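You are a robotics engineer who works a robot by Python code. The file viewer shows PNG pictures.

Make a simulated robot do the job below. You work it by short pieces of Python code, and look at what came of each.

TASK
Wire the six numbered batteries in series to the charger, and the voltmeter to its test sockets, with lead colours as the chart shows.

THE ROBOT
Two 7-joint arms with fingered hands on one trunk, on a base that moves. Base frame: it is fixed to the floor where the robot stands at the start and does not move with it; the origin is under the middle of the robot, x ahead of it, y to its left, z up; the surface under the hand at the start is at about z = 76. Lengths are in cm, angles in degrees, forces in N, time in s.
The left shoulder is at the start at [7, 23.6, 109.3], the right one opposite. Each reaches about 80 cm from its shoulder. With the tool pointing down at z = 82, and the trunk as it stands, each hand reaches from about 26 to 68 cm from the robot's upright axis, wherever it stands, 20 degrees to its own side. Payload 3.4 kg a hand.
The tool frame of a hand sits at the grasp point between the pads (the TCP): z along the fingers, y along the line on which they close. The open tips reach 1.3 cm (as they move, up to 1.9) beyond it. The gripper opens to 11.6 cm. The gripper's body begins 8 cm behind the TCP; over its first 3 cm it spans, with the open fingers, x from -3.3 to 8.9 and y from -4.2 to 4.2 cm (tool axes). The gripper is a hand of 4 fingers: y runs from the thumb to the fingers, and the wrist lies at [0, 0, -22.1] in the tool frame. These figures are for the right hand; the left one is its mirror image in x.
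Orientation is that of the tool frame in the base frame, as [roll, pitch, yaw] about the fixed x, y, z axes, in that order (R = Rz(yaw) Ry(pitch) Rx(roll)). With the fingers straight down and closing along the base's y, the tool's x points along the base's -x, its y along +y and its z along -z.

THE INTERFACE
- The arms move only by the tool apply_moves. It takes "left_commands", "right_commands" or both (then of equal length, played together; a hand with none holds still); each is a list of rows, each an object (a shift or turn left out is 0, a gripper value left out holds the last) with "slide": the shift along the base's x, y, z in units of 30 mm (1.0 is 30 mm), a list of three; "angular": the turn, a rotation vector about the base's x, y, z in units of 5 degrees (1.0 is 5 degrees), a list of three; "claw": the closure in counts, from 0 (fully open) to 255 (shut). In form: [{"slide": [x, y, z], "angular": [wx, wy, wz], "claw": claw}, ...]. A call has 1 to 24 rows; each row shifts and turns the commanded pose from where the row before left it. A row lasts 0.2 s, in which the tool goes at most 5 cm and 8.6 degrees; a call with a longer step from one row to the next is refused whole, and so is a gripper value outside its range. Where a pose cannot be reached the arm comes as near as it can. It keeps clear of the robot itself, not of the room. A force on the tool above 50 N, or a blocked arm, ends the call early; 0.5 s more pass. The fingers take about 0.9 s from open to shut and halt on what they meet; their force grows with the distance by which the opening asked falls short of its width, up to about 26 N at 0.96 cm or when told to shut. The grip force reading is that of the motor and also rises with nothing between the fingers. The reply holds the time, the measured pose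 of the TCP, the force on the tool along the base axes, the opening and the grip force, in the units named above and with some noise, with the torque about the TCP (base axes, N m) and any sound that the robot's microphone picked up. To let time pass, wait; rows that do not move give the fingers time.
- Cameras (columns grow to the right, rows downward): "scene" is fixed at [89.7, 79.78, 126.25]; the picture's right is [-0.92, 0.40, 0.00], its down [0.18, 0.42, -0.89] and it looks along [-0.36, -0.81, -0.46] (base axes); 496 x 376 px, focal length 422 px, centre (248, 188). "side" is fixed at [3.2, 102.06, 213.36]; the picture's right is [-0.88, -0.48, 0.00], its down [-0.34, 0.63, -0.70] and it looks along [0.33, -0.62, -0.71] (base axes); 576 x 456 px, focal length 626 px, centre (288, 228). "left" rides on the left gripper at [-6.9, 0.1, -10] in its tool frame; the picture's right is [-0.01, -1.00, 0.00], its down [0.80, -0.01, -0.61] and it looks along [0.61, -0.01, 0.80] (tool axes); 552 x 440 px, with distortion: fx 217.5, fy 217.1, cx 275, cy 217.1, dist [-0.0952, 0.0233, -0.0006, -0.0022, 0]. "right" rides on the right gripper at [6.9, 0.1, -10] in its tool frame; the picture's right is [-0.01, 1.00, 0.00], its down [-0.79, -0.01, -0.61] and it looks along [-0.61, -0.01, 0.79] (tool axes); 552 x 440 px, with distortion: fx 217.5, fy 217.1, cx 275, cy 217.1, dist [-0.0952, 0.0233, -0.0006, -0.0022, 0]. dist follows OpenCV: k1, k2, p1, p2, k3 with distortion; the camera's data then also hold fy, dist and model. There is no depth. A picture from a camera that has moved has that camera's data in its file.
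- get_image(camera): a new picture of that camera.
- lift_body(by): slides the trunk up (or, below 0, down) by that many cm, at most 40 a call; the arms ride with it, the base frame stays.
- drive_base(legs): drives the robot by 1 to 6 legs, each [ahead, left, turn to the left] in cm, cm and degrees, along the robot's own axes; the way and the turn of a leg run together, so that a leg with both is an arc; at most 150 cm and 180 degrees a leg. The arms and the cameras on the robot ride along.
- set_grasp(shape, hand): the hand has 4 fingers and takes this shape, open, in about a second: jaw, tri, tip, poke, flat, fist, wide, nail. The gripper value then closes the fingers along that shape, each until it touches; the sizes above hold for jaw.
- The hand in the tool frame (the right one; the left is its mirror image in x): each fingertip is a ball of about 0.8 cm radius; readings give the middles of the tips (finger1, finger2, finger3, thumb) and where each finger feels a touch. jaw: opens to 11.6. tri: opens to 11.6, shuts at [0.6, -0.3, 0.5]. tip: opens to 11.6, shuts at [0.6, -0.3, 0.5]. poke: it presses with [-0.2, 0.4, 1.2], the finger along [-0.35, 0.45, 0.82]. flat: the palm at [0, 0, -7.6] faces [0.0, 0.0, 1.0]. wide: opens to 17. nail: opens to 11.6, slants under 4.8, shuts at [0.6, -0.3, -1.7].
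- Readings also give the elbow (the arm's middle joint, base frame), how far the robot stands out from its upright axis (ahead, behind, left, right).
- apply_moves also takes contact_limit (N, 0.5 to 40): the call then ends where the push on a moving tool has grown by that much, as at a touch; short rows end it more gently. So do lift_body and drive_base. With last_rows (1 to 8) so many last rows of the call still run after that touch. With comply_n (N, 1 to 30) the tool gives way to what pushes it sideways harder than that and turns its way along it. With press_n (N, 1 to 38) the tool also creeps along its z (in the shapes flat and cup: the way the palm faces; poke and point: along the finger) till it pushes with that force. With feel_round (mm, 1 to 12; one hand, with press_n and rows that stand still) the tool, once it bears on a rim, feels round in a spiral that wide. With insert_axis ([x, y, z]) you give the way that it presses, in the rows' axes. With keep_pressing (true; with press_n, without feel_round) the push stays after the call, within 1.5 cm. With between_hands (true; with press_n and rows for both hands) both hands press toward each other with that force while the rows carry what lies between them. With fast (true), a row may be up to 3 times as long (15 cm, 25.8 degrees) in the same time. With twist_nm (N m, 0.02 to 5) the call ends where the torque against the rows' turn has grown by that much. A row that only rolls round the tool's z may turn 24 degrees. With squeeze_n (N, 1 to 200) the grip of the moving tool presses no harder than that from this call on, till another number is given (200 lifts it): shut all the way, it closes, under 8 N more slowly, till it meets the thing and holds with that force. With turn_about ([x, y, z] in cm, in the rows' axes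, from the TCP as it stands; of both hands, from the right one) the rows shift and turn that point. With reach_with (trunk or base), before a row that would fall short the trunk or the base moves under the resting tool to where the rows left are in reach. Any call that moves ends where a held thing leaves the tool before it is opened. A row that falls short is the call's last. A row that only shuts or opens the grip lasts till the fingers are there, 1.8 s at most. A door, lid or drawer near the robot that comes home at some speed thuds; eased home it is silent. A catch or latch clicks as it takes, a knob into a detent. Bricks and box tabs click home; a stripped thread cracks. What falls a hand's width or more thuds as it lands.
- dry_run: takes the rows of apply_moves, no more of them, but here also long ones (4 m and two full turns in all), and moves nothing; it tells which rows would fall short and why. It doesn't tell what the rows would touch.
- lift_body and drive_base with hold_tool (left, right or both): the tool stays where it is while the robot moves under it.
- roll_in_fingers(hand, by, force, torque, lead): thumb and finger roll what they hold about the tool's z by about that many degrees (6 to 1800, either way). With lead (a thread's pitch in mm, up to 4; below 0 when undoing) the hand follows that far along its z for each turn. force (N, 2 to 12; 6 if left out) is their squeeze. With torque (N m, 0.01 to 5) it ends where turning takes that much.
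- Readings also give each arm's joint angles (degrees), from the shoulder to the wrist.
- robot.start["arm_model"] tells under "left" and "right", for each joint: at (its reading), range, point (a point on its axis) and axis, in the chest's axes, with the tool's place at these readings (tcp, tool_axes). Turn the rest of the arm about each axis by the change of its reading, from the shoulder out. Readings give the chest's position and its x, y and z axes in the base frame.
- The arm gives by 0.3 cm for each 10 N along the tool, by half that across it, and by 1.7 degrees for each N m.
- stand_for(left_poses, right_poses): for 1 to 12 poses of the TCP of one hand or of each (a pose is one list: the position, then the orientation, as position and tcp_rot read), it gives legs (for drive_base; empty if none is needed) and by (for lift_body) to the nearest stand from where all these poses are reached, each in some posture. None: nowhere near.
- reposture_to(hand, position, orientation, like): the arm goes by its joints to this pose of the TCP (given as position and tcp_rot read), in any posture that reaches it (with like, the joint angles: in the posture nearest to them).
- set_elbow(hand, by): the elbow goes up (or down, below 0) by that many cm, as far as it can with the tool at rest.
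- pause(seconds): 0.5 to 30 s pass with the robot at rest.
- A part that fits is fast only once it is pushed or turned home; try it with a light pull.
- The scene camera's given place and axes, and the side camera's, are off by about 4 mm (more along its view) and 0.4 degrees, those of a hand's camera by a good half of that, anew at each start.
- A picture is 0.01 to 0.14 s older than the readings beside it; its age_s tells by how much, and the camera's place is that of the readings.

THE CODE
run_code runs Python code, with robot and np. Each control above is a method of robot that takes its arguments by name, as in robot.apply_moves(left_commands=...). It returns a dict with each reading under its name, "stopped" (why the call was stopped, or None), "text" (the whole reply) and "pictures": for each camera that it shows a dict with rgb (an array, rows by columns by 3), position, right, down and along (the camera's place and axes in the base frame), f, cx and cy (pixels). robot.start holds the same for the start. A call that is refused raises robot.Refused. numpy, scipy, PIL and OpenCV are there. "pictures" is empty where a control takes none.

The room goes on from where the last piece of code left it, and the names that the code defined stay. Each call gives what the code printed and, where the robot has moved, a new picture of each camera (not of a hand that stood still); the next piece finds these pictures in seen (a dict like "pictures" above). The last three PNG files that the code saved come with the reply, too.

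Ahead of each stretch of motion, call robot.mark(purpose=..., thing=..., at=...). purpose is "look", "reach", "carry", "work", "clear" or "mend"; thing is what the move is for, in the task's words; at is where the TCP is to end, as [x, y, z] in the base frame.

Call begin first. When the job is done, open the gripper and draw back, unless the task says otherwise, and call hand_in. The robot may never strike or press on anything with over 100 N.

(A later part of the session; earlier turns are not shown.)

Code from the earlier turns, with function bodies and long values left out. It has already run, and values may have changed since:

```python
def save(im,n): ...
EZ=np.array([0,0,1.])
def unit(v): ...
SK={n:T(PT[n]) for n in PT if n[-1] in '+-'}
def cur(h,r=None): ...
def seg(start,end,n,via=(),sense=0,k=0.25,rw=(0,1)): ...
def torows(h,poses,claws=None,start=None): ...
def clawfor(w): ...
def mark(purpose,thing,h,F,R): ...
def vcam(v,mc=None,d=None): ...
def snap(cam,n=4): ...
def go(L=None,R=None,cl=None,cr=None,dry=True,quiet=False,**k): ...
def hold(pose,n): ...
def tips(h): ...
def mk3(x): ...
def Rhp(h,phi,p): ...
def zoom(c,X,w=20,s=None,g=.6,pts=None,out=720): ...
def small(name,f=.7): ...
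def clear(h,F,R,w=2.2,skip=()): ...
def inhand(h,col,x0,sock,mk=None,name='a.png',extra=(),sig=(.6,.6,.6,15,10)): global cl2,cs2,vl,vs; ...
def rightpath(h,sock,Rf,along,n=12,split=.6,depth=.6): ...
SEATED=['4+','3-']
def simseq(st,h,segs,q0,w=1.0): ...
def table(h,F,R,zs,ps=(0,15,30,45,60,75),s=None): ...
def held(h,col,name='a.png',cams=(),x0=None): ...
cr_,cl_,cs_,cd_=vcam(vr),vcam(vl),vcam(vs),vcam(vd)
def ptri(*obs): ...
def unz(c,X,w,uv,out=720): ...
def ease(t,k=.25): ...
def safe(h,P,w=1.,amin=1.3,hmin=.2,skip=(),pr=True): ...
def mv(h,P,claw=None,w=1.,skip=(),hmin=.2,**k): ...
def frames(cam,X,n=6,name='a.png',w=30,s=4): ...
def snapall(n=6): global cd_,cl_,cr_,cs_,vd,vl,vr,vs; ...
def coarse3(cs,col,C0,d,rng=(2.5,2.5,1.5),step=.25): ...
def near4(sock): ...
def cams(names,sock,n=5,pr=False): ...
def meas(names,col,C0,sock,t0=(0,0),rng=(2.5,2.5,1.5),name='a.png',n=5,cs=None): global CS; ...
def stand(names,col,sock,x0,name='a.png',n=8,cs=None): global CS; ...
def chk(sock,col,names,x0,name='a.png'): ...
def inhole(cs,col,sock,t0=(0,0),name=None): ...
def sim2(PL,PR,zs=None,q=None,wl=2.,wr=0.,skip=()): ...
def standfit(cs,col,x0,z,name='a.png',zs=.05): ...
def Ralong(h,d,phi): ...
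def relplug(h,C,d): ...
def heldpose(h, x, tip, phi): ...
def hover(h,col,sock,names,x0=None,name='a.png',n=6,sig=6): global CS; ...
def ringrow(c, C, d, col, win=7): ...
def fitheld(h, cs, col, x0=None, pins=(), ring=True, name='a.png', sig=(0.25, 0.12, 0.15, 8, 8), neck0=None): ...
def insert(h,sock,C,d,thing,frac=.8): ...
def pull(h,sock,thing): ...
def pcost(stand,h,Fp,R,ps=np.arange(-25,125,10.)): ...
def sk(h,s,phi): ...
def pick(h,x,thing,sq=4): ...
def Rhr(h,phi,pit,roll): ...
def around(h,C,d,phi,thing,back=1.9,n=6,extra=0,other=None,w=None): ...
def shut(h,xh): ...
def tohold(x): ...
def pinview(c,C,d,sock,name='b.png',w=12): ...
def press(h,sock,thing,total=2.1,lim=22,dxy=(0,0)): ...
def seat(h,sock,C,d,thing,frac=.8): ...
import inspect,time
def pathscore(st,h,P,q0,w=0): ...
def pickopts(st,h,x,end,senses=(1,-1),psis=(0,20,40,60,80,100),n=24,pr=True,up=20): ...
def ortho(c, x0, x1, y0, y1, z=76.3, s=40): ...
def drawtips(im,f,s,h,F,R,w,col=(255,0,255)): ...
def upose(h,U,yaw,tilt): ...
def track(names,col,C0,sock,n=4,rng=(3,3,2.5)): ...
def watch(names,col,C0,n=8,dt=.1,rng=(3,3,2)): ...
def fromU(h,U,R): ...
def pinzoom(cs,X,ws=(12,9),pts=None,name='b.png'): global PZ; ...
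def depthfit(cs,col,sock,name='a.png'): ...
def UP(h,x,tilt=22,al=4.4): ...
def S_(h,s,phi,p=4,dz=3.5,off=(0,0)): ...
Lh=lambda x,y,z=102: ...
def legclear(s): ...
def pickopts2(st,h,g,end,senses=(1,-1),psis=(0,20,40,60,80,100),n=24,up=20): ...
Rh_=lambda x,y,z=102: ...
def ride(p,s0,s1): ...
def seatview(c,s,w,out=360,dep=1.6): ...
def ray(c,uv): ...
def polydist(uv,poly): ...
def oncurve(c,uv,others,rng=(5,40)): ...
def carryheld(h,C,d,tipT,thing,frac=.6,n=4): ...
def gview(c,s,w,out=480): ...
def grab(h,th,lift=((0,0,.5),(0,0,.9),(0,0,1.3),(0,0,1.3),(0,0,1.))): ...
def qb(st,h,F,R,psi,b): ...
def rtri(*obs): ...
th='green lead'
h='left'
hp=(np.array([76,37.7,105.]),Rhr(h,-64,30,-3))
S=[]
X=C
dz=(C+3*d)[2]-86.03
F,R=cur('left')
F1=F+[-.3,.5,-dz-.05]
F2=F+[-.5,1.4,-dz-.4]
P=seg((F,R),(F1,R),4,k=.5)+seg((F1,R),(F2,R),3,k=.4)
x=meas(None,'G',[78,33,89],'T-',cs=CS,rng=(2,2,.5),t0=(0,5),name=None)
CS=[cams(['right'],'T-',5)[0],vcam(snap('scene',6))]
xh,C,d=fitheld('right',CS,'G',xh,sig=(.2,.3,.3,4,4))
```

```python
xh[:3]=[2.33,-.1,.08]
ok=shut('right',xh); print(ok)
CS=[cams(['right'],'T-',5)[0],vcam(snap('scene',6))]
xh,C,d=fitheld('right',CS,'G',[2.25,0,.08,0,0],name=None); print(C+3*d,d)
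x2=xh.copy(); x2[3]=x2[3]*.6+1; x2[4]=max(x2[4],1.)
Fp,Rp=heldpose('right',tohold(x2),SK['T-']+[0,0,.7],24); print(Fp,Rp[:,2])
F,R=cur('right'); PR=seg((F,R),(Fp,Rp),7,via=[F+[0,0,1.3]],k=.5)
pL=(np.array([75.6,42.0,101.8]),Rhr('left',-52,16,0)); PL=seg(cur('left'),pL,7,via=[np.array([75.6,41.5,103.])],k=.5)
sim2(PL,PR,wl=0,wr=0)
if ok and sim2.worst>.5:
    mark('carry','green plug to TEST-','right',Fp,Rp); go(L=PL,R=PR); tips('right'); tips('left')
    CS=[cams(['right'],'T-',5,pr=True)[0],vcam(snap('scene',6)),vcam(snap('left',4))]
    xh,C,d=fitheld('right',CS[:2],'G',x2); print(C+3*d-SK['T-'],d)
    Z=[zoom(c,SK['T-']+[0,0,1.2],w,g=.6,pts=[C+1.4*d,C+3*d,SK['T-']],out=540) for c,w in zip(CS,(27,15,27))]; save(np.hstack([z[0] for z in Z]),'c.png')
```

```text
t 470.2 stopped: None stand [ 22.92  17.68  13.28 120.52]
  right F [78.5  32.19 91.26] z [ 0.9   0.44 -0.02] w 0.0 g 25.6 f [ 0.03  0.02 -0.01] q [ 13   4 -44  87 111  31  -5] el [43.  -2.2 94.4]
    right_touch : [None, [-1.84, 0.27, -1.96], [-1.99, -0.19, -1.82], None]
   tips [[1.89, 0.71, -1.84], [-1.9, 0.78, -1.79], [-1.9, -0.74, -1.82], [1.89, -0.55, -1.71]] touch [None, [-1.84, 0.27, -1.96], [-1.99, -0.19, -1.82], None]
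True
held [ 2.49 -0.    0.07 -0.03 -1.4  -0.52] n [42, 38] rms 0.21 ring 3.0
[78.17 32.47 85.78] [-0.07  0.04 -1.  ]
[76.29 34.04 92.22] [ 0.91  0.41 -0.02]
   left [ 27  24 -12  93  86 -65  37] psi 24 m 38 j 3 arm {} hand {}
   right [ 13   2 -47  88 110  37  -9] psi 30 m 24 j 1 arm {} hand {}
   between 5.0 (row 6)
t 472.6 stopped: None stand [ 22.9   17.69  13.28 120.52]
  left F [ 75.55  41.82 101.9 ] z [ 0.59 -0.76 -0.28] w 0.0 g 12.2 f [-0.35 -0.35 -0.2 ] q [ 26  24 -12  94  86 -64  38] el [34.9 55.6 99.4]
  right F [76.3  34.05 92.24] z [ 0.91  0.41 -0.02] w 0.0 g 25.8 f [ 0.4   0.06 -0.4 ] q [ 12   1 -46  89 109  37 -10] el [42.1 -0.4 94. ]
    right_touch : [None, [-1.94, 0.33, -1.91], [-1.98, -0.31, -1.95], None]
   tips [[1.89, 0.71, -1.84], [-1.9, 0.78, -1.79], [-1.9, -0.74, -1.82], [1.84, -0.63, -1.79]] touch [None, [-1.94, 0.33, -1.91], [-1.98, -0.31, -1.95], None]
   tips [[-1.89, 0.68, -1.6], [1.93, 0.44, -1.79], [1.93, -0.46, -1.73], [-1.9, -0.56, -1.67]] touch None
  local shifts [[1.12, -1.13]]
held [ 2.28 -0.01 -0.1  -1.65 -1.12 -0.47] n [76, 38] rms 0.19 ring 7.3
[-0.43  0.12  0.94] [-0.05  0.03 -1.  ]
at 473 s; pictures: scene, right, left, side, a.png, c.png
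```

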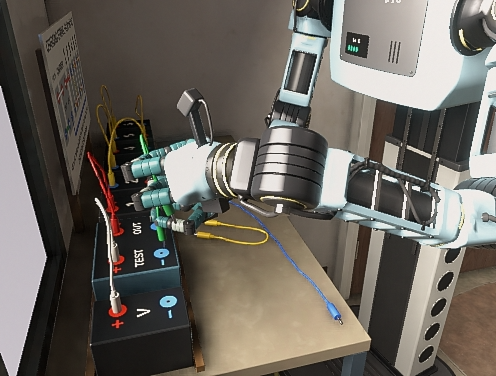

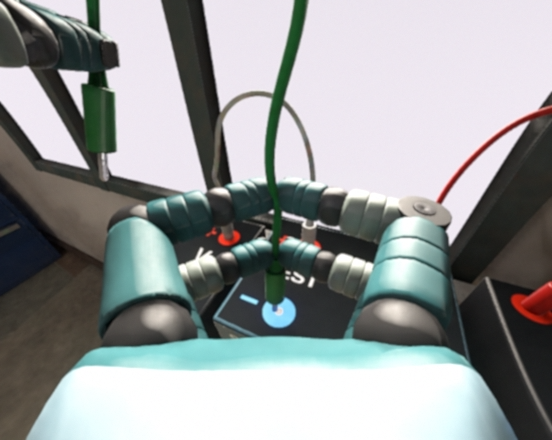

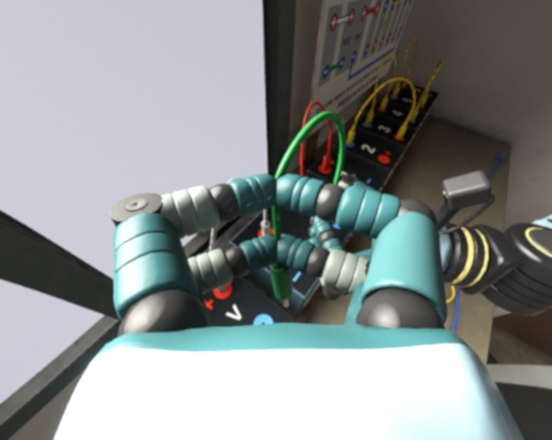

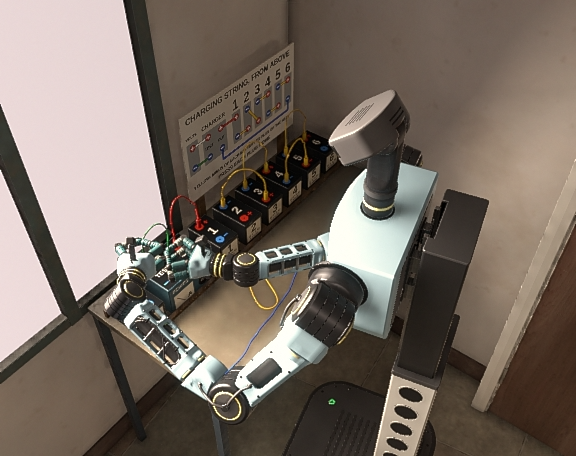

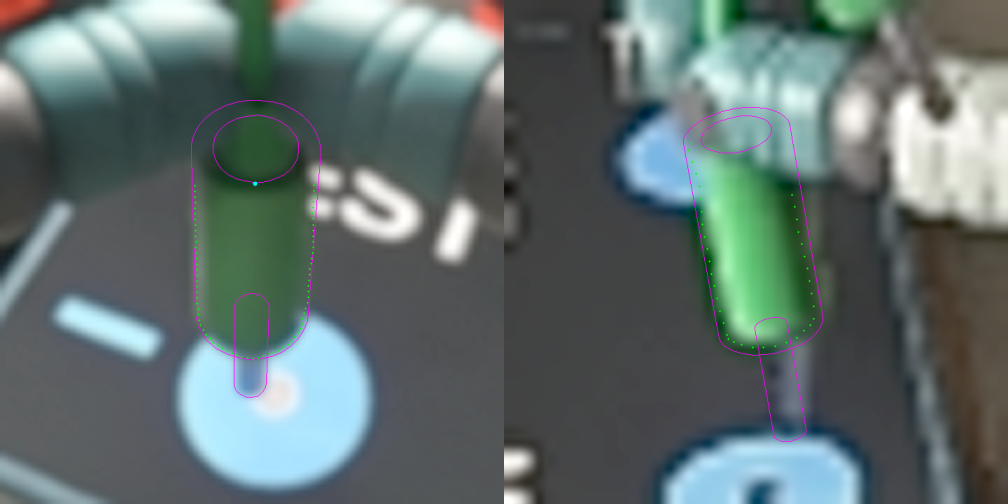

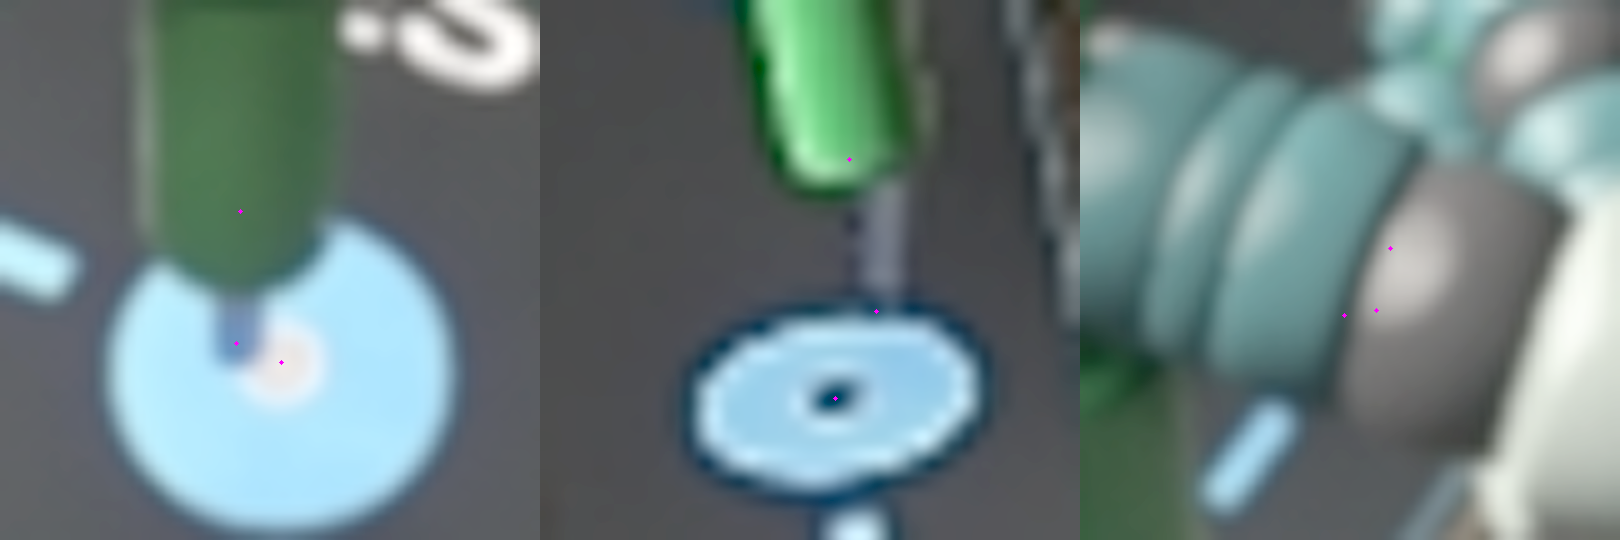

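```python
C,d=carryheld('right',C+[-.03,0,0],d,SK['T-']+[0,0,.45],'green plug to TEST-',frac=.6,n=3); print(C+3*d-SK['T-'],d)
CS=[cams(['right'],'T-',5,pr=True)[0],vcam(snap('scene',8))]
xh,C2,d2=fitheld('right',CS[:2],'G',xh,name=None); print(C2+3*d2-SK['T-'],d2)
Z=[zoom(c,SK['T-']+[0,0,1.0],w,g=.6,pts=[C2+1.4*d2,C2+3*d2,SK['T-']],out=540) for c,w in zip(CS,(27,15))]; save(np.hstack([z[0] for z in Z]),'c.png')
```

```text
t 474.4 stopped: None stand [ 22.89  17.7   13.27 120.52]
  right F [76.49 34.11 91.87] z [0.91 0.41 0.01] w 0.0 g 26.6 f [-0.17 -0.93 -0.3 ] q [ 13   1 -47  86 105  36  -7] el [42.3 -0.5 94. ]
    right_touch : [None, [-1.97, 0.27, -1.92], [-1.88, -0.32, -1.82], None]
[-0.09  0.07  0.56] [-0.02  0.01 -1.  ]
  local shifts [[-0.94, -0.09]]
held [ 2.4   0.08  0.05 -0.75 -0.96 -0.36] n [75, 35] rms 0.17 ring 4.9
[ 0.16 -0.02  0.44] [-0.01 -0.   -1.  ]
at 475 s; pictures: scene, right, side, c.png
```

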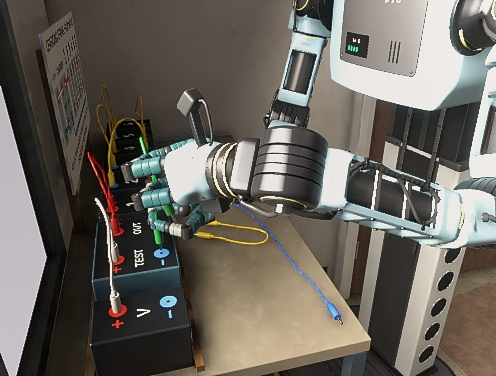

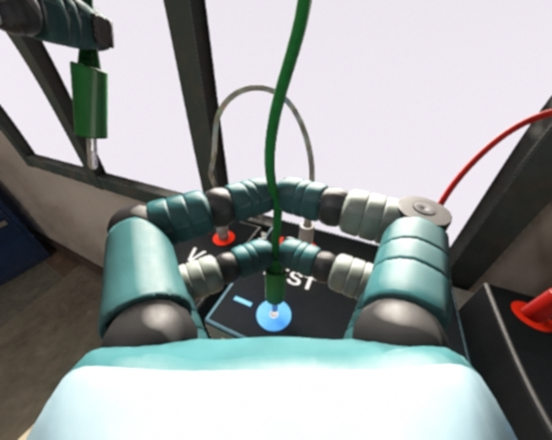

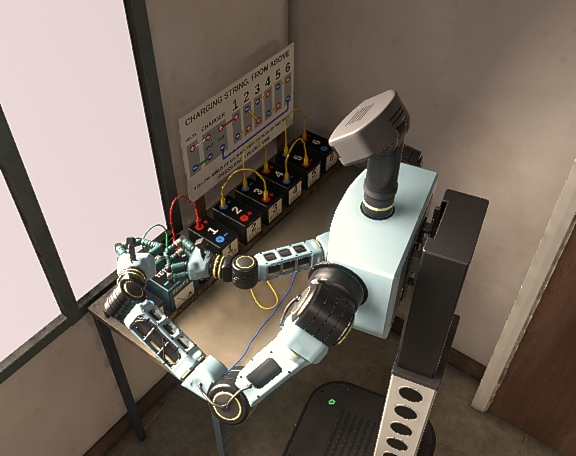

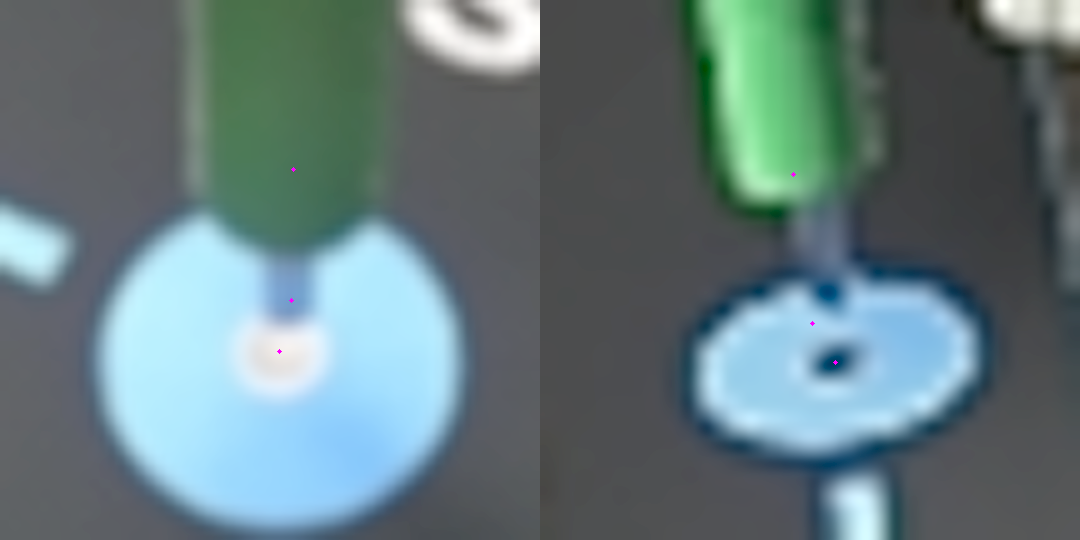

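```python
d=d2; C=SK['T-']+[.04,-.07,.53]-3*d
ok=seat('right','T-',C,d,'green lead',frac=0); print(ok,cur('right')[0]-SK['T-'],SEATED)
cl=vcam(snap('left',6)); cr=vcam(snap('right',6))
F,R=cur('left'); x=meas(None,'G',F-[0,0,2.7],'V-',cs=[cl,cr],rng=(1,1,.8),t0=(-5,5)); C,d=mk3(x); relplug('left',C,d)
```

```text
t 477.4 stopped: stopped in row 7 (right hand): the force on the tool changed by as much as was asked; the commanded pose now lies on the row's line, as far along as the tool got stand [ 22.91  17.7   13.28 120.51]
  right F [76.52 34.2  90.53] z [0.91 0.4  0.01] w 0.0 g 26.0 f [ 0.79  0.12 -0.1 ] q [ 13   1 -48  84 102  36  -3] el [42.2 -0.2 94.3]
    right_touch : [None, [-1.86, 0.42, -1.95], [-1.9, -0.3, -1.83], None]
    stopped in row 7 (right hand) : the force on the tool changed by as much as was asked; the commanded pose now lies on the row's line, as far along as the tool got
pin depth 0.81
t 479.8 stopped: stopped in row 8 (right hand): the force on the tool changed by as much as was asked; the commanded pose now lies on the row's line, as far along as the tool got stand [ 22.71  17.66  13.27 120.43]
  right F [76.59 34.38 89.41] z [0.91 0.41 0.  ] w 0.0 g 26.1 f [-1.27 -1.7   7.7 ] q [ 13   0 -48  81  99  36   0] el [42.6 -0.1 94.4]
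    right_touch : [None, [-1.97, 0.27, -1.91], [-1.97, -0.29, -2.01], None]
    heard : snap
    stopped in row 8 (right hand) : the force on the tool changed by as much as was asked; the commanded pose now lies on the row's line, as far along as the tool got
   tips [[1.89, 0.71, -1.84], [-1.9, 0.78, -1.79], [-1.9, -0.74, -1.82], [1.84, -0.63, -1.79]] touch [None, [-1.97, 0.27, -1.91], [-1.97, -0.29, -2.01], None]
t 480.9 stopped: None stand [ 22.99  17.69  13.27 120.51]
  right F [76.69 34.55 89.57] z [0.91 0.41 0.01] w 0.0 g 25.9 f [-0.31 -2.39 -6.11] q [ 13   0 -48  82  99  36   0] el [42.2 -0.4 94.2]
    right_touch : [None, [-1.94, 0.31, -1.87], [-1.91, -0.15, -1.99], None]
   tips [[1.89, 0.71, -1.84], [-1.9, 0.78, -1.79], [-1.9, -0.74, -1.82], [1.84, -0.63, -1.79]] touch [None, [-1.94, 0.31, -1.87], [-1.91, -0.15, -1.99], None]
True [0.34 0.48 3.54] ['4+', '3-', '5-', '6+', '4-', '5+', '3+', '2-', 'O+', '1+', 'T+', 'V+', 'T-']
fit [ 75.21  42.13  99.02 -16.03  10.54] bias -0.45 n [74, 147] rms 0.28 
score 1.69 tip rel V- [-1.94 -0.69 12.16] d [-0.27  0.17 -0.95]
axis in hand y -0.06 z 0.13 along 2.59 d [ 0.99 -0.1  -0.02]
at 481 s; pictures: scene, right, side, a.png
```

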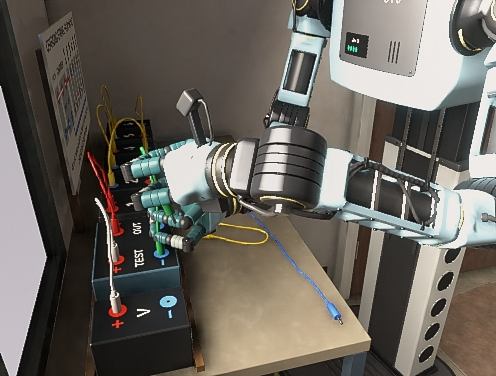

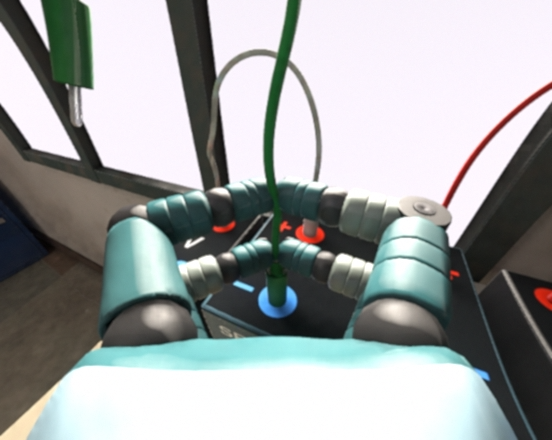

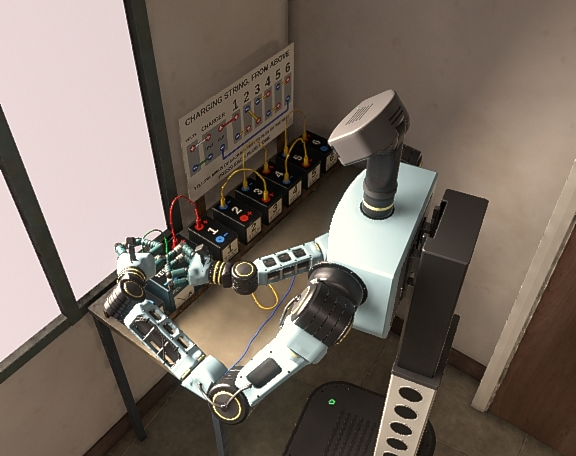

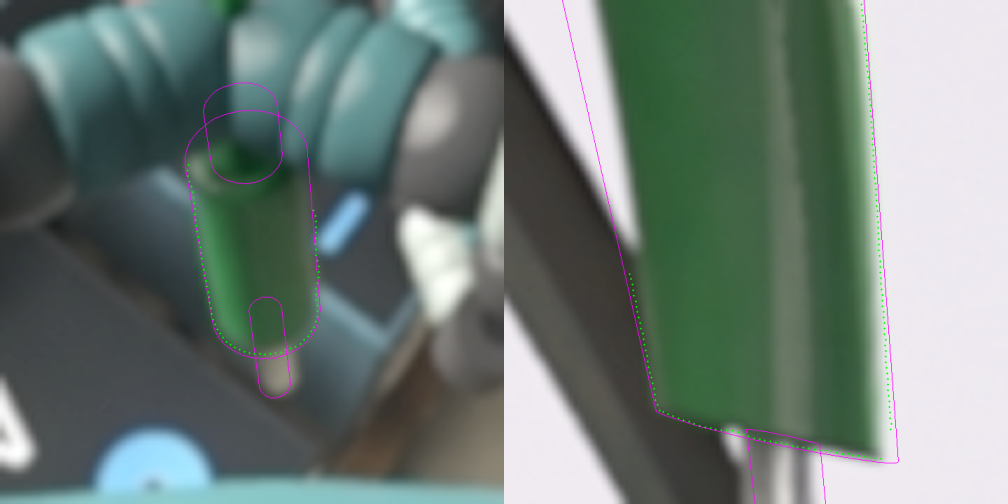

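```python
xl=np.array([2.6,-.05,.13,-5,3.])
pL=heldpose('left',tohold(xl),SK['V-']+[0,0,1.4],-35); print(pL[0],pL[1][:,2])
F,R=cur('right'); pR=(np.array([68.5,29.5,91.5]),Rhp('right',48,14))
PR=[(F-[0,0,.1],R)]*2+seg((F-[0,0,.1],R),pR,9,via=[F-5*R[:,2]+[0,0,.6]],k=.4,rw=(.15,1))
Fl,Rl=cur('left'); PL=hold((Fl,Rl),4)+seg((Fl,Rl),pL,12,via=[np.r_[pL[0][:2]+[0,.5],98]],k=.5)
sim2(PL,PR,wl=0,wr=2.2,skip=('T-',)); print([clear('right',*p,2.2).get('T-') for p in PR],clear('left',*pL,0))
print(robot.dry_run(right_commands=torows('right',PR,[None]*len(PR)))['text'])
```

```text
[76.27 43.46 91.04] [ 0.82 -0.57 -0.05]
   left [  9  11  -3  86  93 -46   4] psi 11 m 33 j 5 arm {} hand {}
   right [ 18  33 -59 115 158  34 -33] psi 56 m 6 j 13 arm {} hand {'charger': 2.4}
   between 6.9 (row 4)
[0.5, 0.5, 0.4, 0.5, 1.3, 2.6, None, None, None, None, None] {}
every row is in reach
right fingertips at the last pose, as now bent (base frame): [[73.1, 19.2, 95.5], [72.5, 18.6, 91.8], [71.5, 19.8, 91.8], [72.3, 20.2, 95.5]]
at 484 s; pictures: scene, side
```

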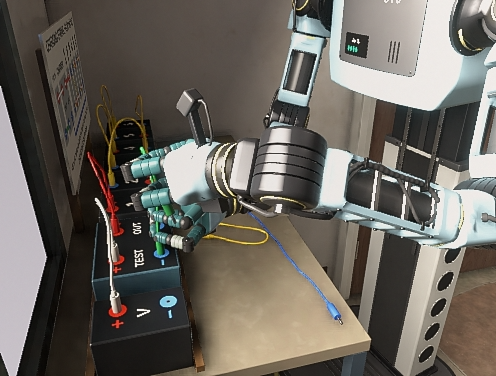

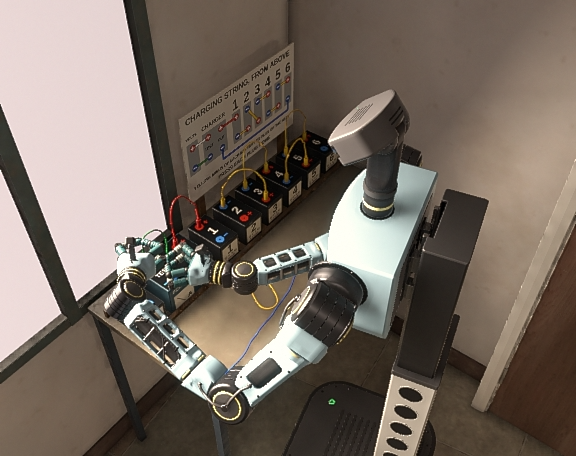

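```python
pR=(np.array([69.3,29.5,91.3]),Rhp('right',56,8))
PR=[(F-[0,0,.1],R)]*2+seg((F-[0,0,.1],R),pR,10,via=[F-5*R[:,2]+[0,0,.6]],k=.4,rw=(.15,1))
sim2(PL,PR,wl=0,wr=2.2,skip=('T-',)); print([clear('right',*p,2.2).get('T-') for p in PR]); assert sim2.worst>.5
mark('carry','green plug to V-','left',*pL); go(L=PL,R=PR,cr=clawfor(2.2)); tips('left')
CS=cams(['left','right','scene'],'V-',5,pr=True)
xl,C,d=fitheld('left',CS[:2],'G',xl,sig=(.3,.1,.15,6,6),ring=False); print(C+3*d-SK['V-'],d)
Z=[zoom(c,SK['V-']+[0,0,1.6],w,g=.6,pts=[C+1.4*d,C+3*d,SK['V-']],out=540) for c,w in zip(CS,(27,27,18))]; save(np.hstack([z[0] for z in Z]),'c.png')
```

```text
left [  9  11  -3  86  93 -46   4] psi 11 m 33 j 5 arm {} hand {}
   right [ 21  37 -61 110 147  18 -19] psi 61 m 17 j 10 arm {} hand {'charger': 2.4}
   between 6.9 (row 5)
[0.5, 0.5, 0.5, 0.5, 0.9, 2.0, None, None, None, None, None, None]
t 487.8 stopped: None stand [ 22.95  17.66  13.28 120.48]
  left F [76.2  43.43 91.2 ] z [ 0.82 -0.57 -0.05] w 0.0 g 11.8 f [-0.24  0.27  0.3 ] q [  8  12  -4  87  93 -46   5] el [29.  48.9 94.5]
  right F [69.11 29.05 91.6 ] z [ 0.56  0.82 -0.14] w 2.3 g 0.1 f [ 0.48 -0.54  0.3 ] q [ 20  37 -59 112 149  18 -22] el [ 47.3 -15.6  99.1]
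   tips [[-1.89, 0.68, -1.6], [1.93, 0.44, -1.79], [1.93, -0.46, -1.73], [-1.9, -0.56, -1.67]] touch None
  local shifts [[-0.59, -0.05]]
  local shifts [[-0.62, 1.04]]
held [ 2.51 -0.05  0.31 -6.07 -5.95 -0.18] n [84, 54] rms 0.14 
[-0.69  0.26  1.72] [-0.14  0.07 -0.99]
at 488 s; pictures: scene, right, left, side, a.png, c.png
```

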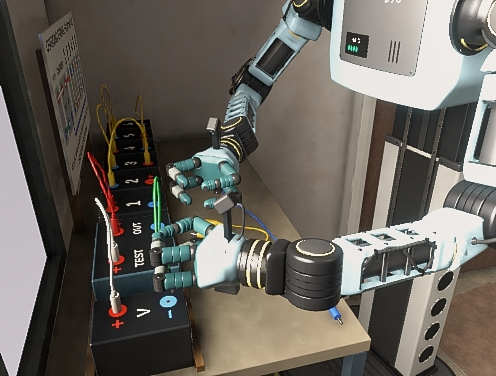

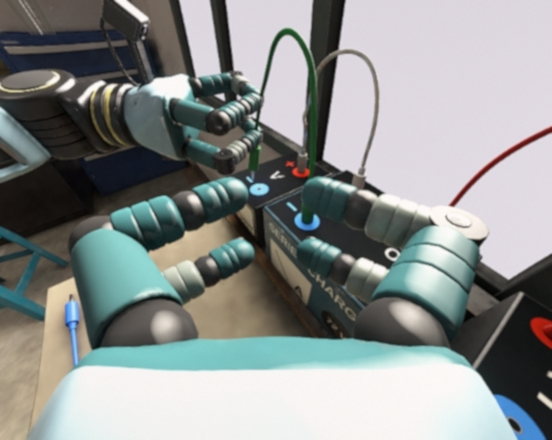

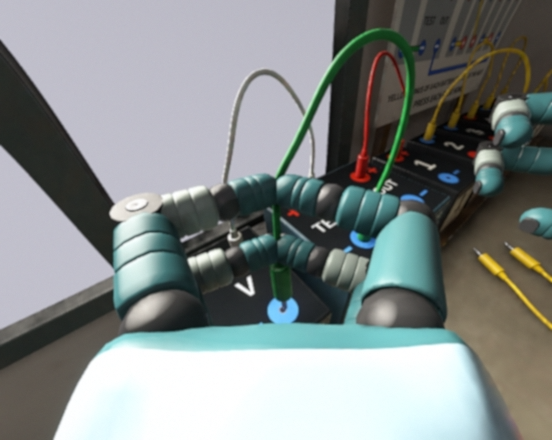

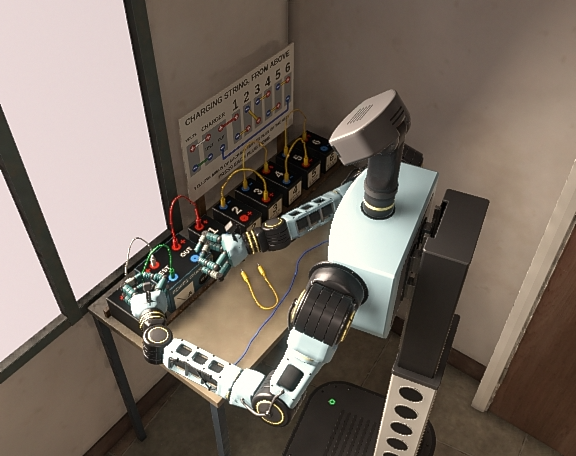

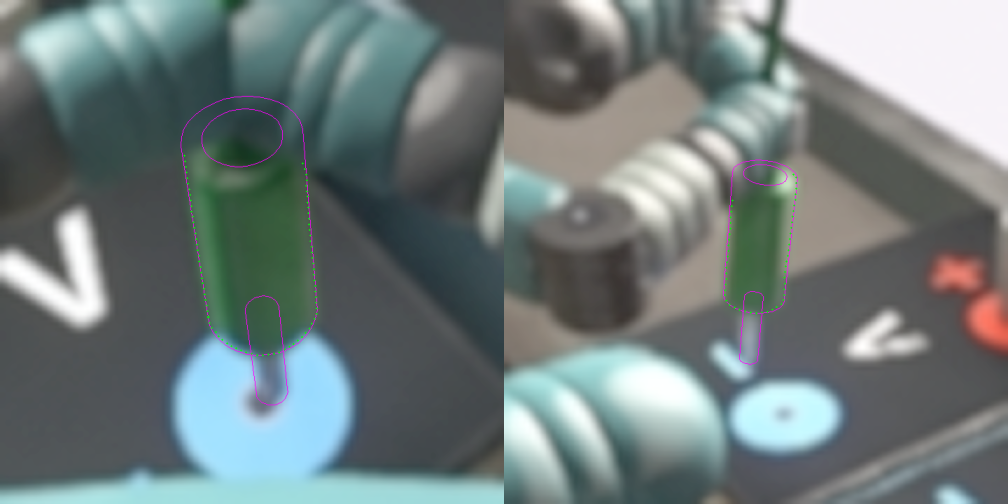

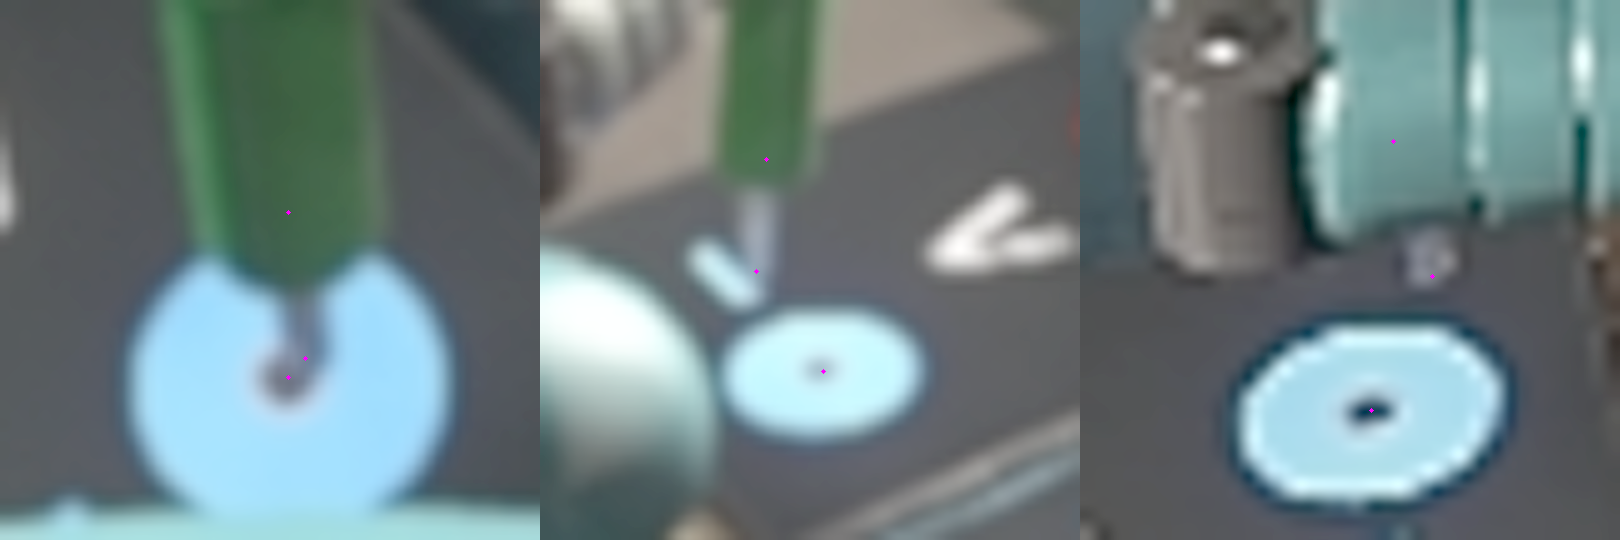

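```python
C,d=carryheld('left',C,d,SK['V-']+[0,0,.5],'green plug to V-',frac=.7,n=5); print(C+3*d-SK['V-'],d)
CS=cams(['left','right','scene'],'V-',5,pr=True)
xl,C,d=fitheld('left',CS[:2],'G',xl,sig=(.3,.1,.15,6,6),ring=False,name=None); print(C+3*d-SK['V-'],d)
Z=[zoom(c,SK['V-']+[0,0,1.2],w,g=.6,pts=[C+1.4*d,C+3*d,SK['V-']],out=540) for c,w in zip(CS,(27,27,18))]; save(np.hstack([z[0] for z in Z]),'c.png')
```

```text
t 489.9 stopped: None stand [ 22.96  17.66  13.28 120.48]
  left F [76.09 43.46 90.  ] z [ 0.82 -0.57  0.06] w 0.0 g 11.9 f [-0.21  0.07  0.1 ] q [  8   7   0  81 102 -50 -10] el [29.8 46.8 93.8]
[-0.25  0.02  0.49] [-0.04  0.02 -1.  ]
  local shifts [[-0.06, 1.04]]
  local shifts [[0.02, -0.35]]
held [ 2.53 -0.02  0.36 -5.98 -4.73 -0.1 ] n [84, 52] rms 0.15 
[-0.1  -0.03  0.47] [-0.02  0.01 -1.  ]
at 491 s; pictures: scene, left, side, c.png
```

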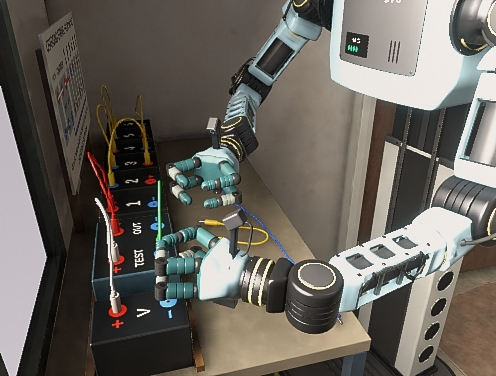

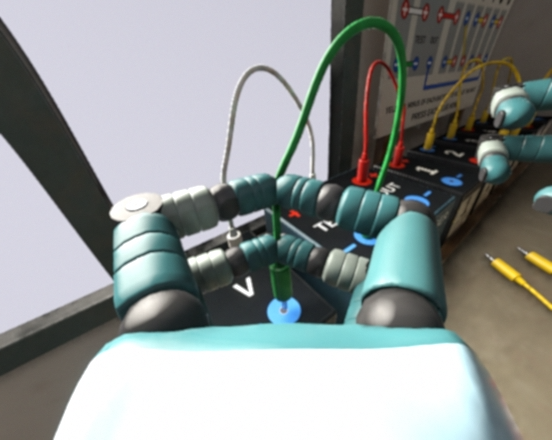

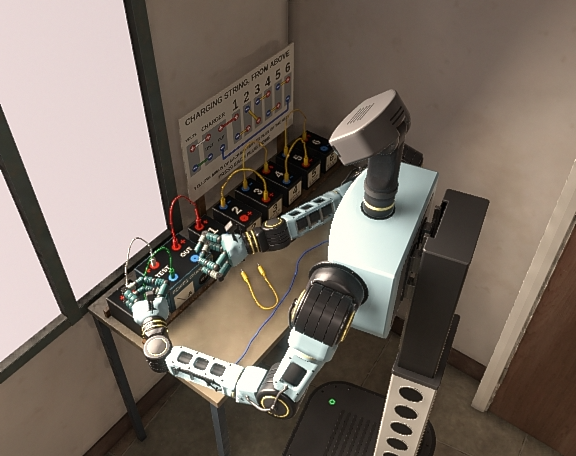

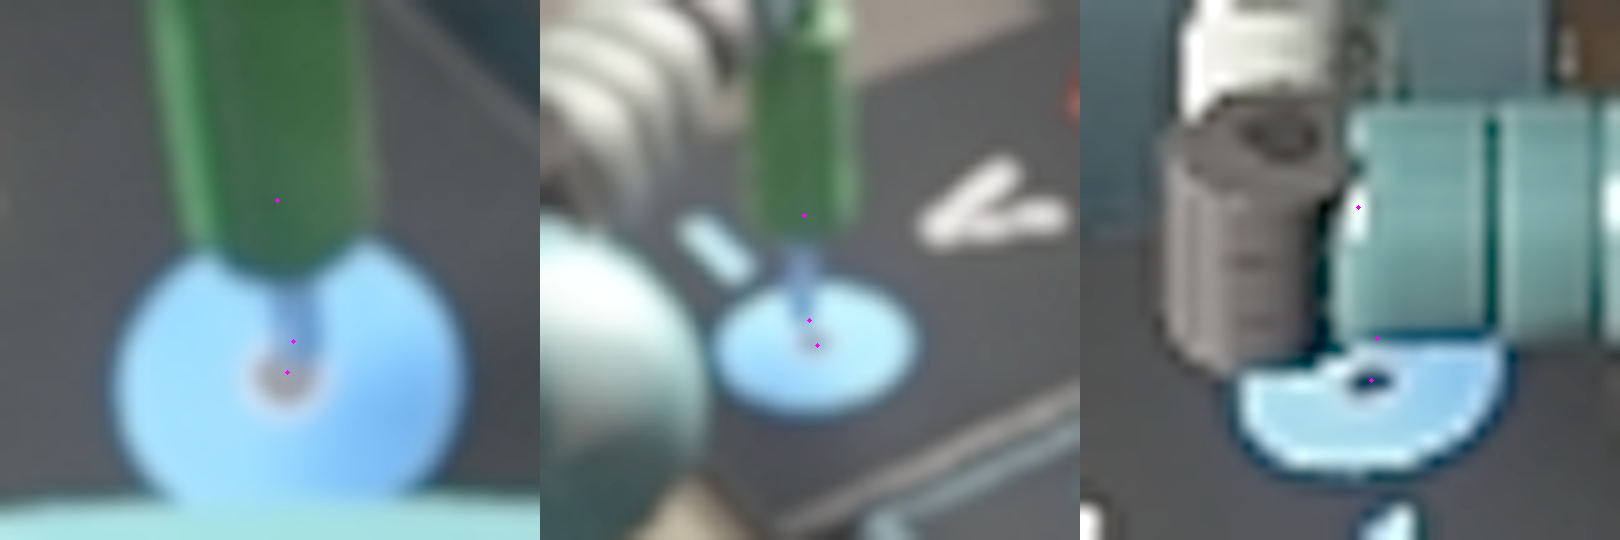

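```python
h='left'; dep=insert(h,'V-',C+[-.07,0,0],d,'green lead',frac=.3); tips(h)
assert dep>.35
F,R=cur(h); R1=Rhp(h,-35,1); F1=SK['V-']+[0,0,4.72]-.1*R1[:,2]; print(F1-F)
P=[(F,R)]+seg((F,R),(F1,R1),3,k=.4)
mark('reach','green lead: neck of its plug in V-',h,F1,R1); go(L=P,cl=clawfor(1.7))
c3=cams(['left','right'],'V-',5)
x=inhole(c3,'G','V-',(0,0),name='b.png'); small('b.png')
d=unit([x[0]/57.3,x[1]/57.3,-1]); C=SK['V-']+[x[3],x[4],0]+(x[2]-3)*d; v=relplug(h,C,d); F,R=cur(h)
xh,C2,d2=fitheld(h,c3,'G',[(C-F)@d,v[1],v[2],*(57.3*(R.T@d)[1:])],sig=(.25,.3,.3,5,5),name=None); print(C2+3*d2-SK['V-'],d2)
```

```text
t 492.9 stopped: stopped in row 7 (left hand): the force on the tool changed by as much as was asked; the commanded pose now lies on the row's line, as far along as the tool got stand [ 22.97  17.67  13.28 120.47]
  left F [76.17 43.41 88.91] z [ 0.82 -0.57  0.06] w 0.0 g 18.1 f [-0.04 -0.41 -1.8 ] q [  9   6   1  78 103 -51 -13] el [30.3 46.9 93.8]
    stopped in row 7 (left hand) : the force on the tool changed by as much as was asked; the commanded pose now lies on the row's line, as far along as the tool got
pin depth 0.61
   tips [[-1.89, 0.68, -1.6], [1.89, 0.64, -1.87], [1.96, -0.51, -1.78], [-1.9, -0.56, -1.67]] touch None
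[ 0.1  -0.01 -0.17]
t 494.9 stopped: None stand [ 22.95  17.66  13.28 120.48]
  left F [76.46 43.63 88.86] z [ 0.82 -0.57 -0.02] w 1.77 g 0.0 f [ 0.55  0.38 -0.6 ] q [  9   9  -2  80  98 -48   0] el [30.3 48.  94.4]
fit [ 0.59 -1.74  0.56  0.03 -0.  ] bias -0.28 n [95, 33] rms 0.28 
axis in hand y -0.19 z -0.04 along 2.41 d [ 1.   -0.02  0.04]
held [ 2.45 -0.19  0.07 -1.19  0.6  -0.28] n [97, 34] rms 0.30 ring 3.5
[-0.03  0.02 -0.61] [-0.02 -0.01 -1.  ]
at 495 s; pictures: scene, left, side, b.png
```

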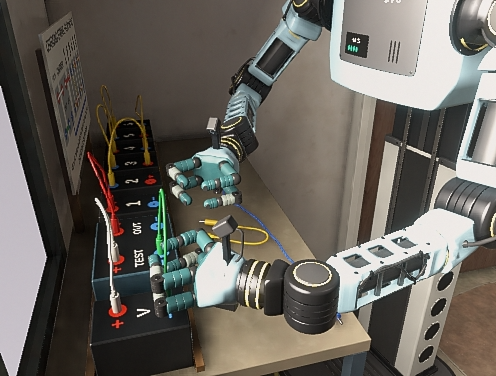

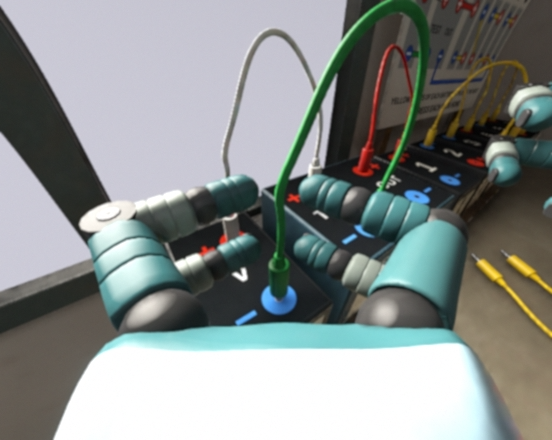

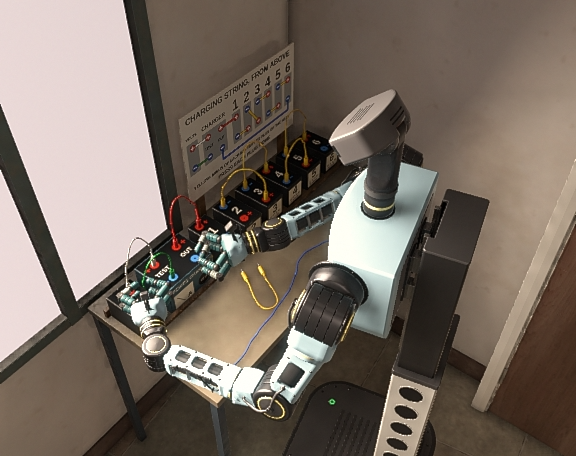

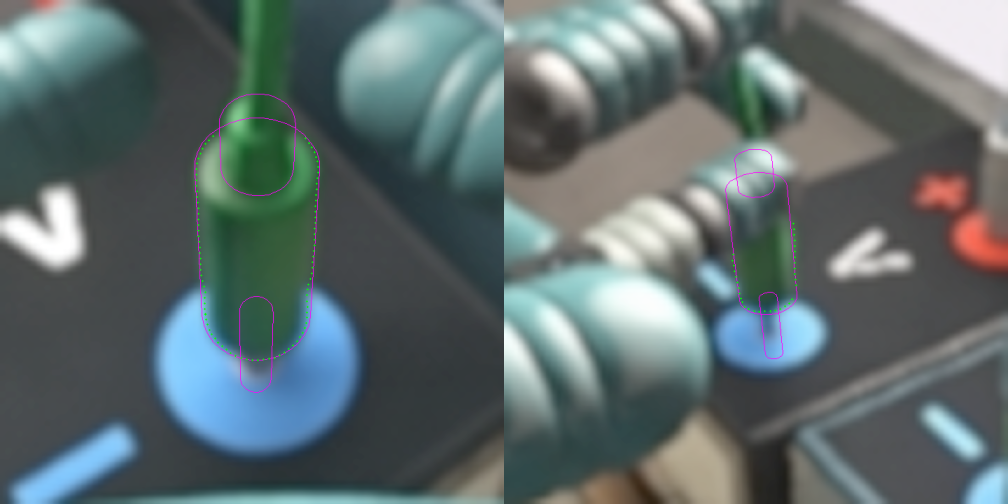

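```python
xh[:3]=[2.42,-.19,.03]
ok=shut('left',xh); print(ok)
if ok:
    ok=press('left','V-','green lead',total=2.4)
    if ok: pull('left','V-','green lead'); SEATED.append('V-')
print(ok,cur('left')[0]-SK['V-'])
snapall(6); im,f,s=ortho(cs_,46,74,-10,30,76.4,s=26); save(im,'a.png')
```

```text
t 496.6 stopped: None stand [ 22.95  17.66  13.28 120.48]
  left F [76.36 43.33 88.77] z [ 0.82 -0.57 -0.02] w 0.0 g 13.8 f [ 0.15 -0.12  0.14] q [  9   9  -2  80  98 -48   0] el [30.1 47.8 94.5]
    left_touch : [None, [1.93, 0.35, -1.94], [1.95, -0.27, -1.94], None]
   tips [[-1.84, 0.59, -1.72], [1.94, 0.94, -1.81], [1.82, -0.86, -1.66], [-1.88, -0.51, -1.73]] touch [None, [1.93, 0.35, -1.94], [1.95, -0.27, -1.94], None]
True
t 498.8 stopped: stopped in row 8 (left hand): the force on the tool changed by as much as was asked; the commanded pose now lies on the row's line, as far along as the tool got stand [ 22.8   17.56  13.27 120.4 ]
  left F [76.5  43.35 87.5 ] z [ 0.82 -0.57 -0.03] w 0.0 g 26.4 f [ 0.44 -0.95  8.5 ] q [ 10   8  -1  77  99 -49  -3] el [30.8 47.4 94.5]
    left_touch : [None, [1.9, 0.29, -1.9], [1.88, -0.3, -1.88], None]
    heard : snap
    stopped in row 8 (left hand) : the force on the tool changed by as much as was asked; the commanded pose now lies on the row's line, as far along as the tool got
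   tips [[-1.84, 0.63, -1.8], [1.88, 0.82, -1.81], [1.91, -0.74, -1.77], [-1.86, -0.37, -1.79]] touch [None, [1.9, 0.29, -1.9], [1.88, -0.3, -1.88], None]
t 501.0 stopped: None stand [ 22.95  17.71  13.27 120.48]
  left F [76.63 43.37 88.01] z [ 0.82 -0.57 -0.02] w 0.0 g 12.2 f [-0.25 -0.56 -0.72] q [ 10   8  -1  78  99 -48  -2] el [30.2 47.4 94.6]
    left_touch : [None, [2.18, 0.39, -1.98], [2.17, -0.28, -1.92], None]
   tips [[-1.95, 0.62, -1.7], [1.88, 0.82, -1.81], [1.91, -0.94, -1.74], [-1.93, -0.39, -1.71]] touch [None, [2.18, 0.39, -1.98], [2.17, -0.28, -1.92], None]
True [0.28 0.03 3.99]
at 501 s; pictures: scene, left, side, a.png
```

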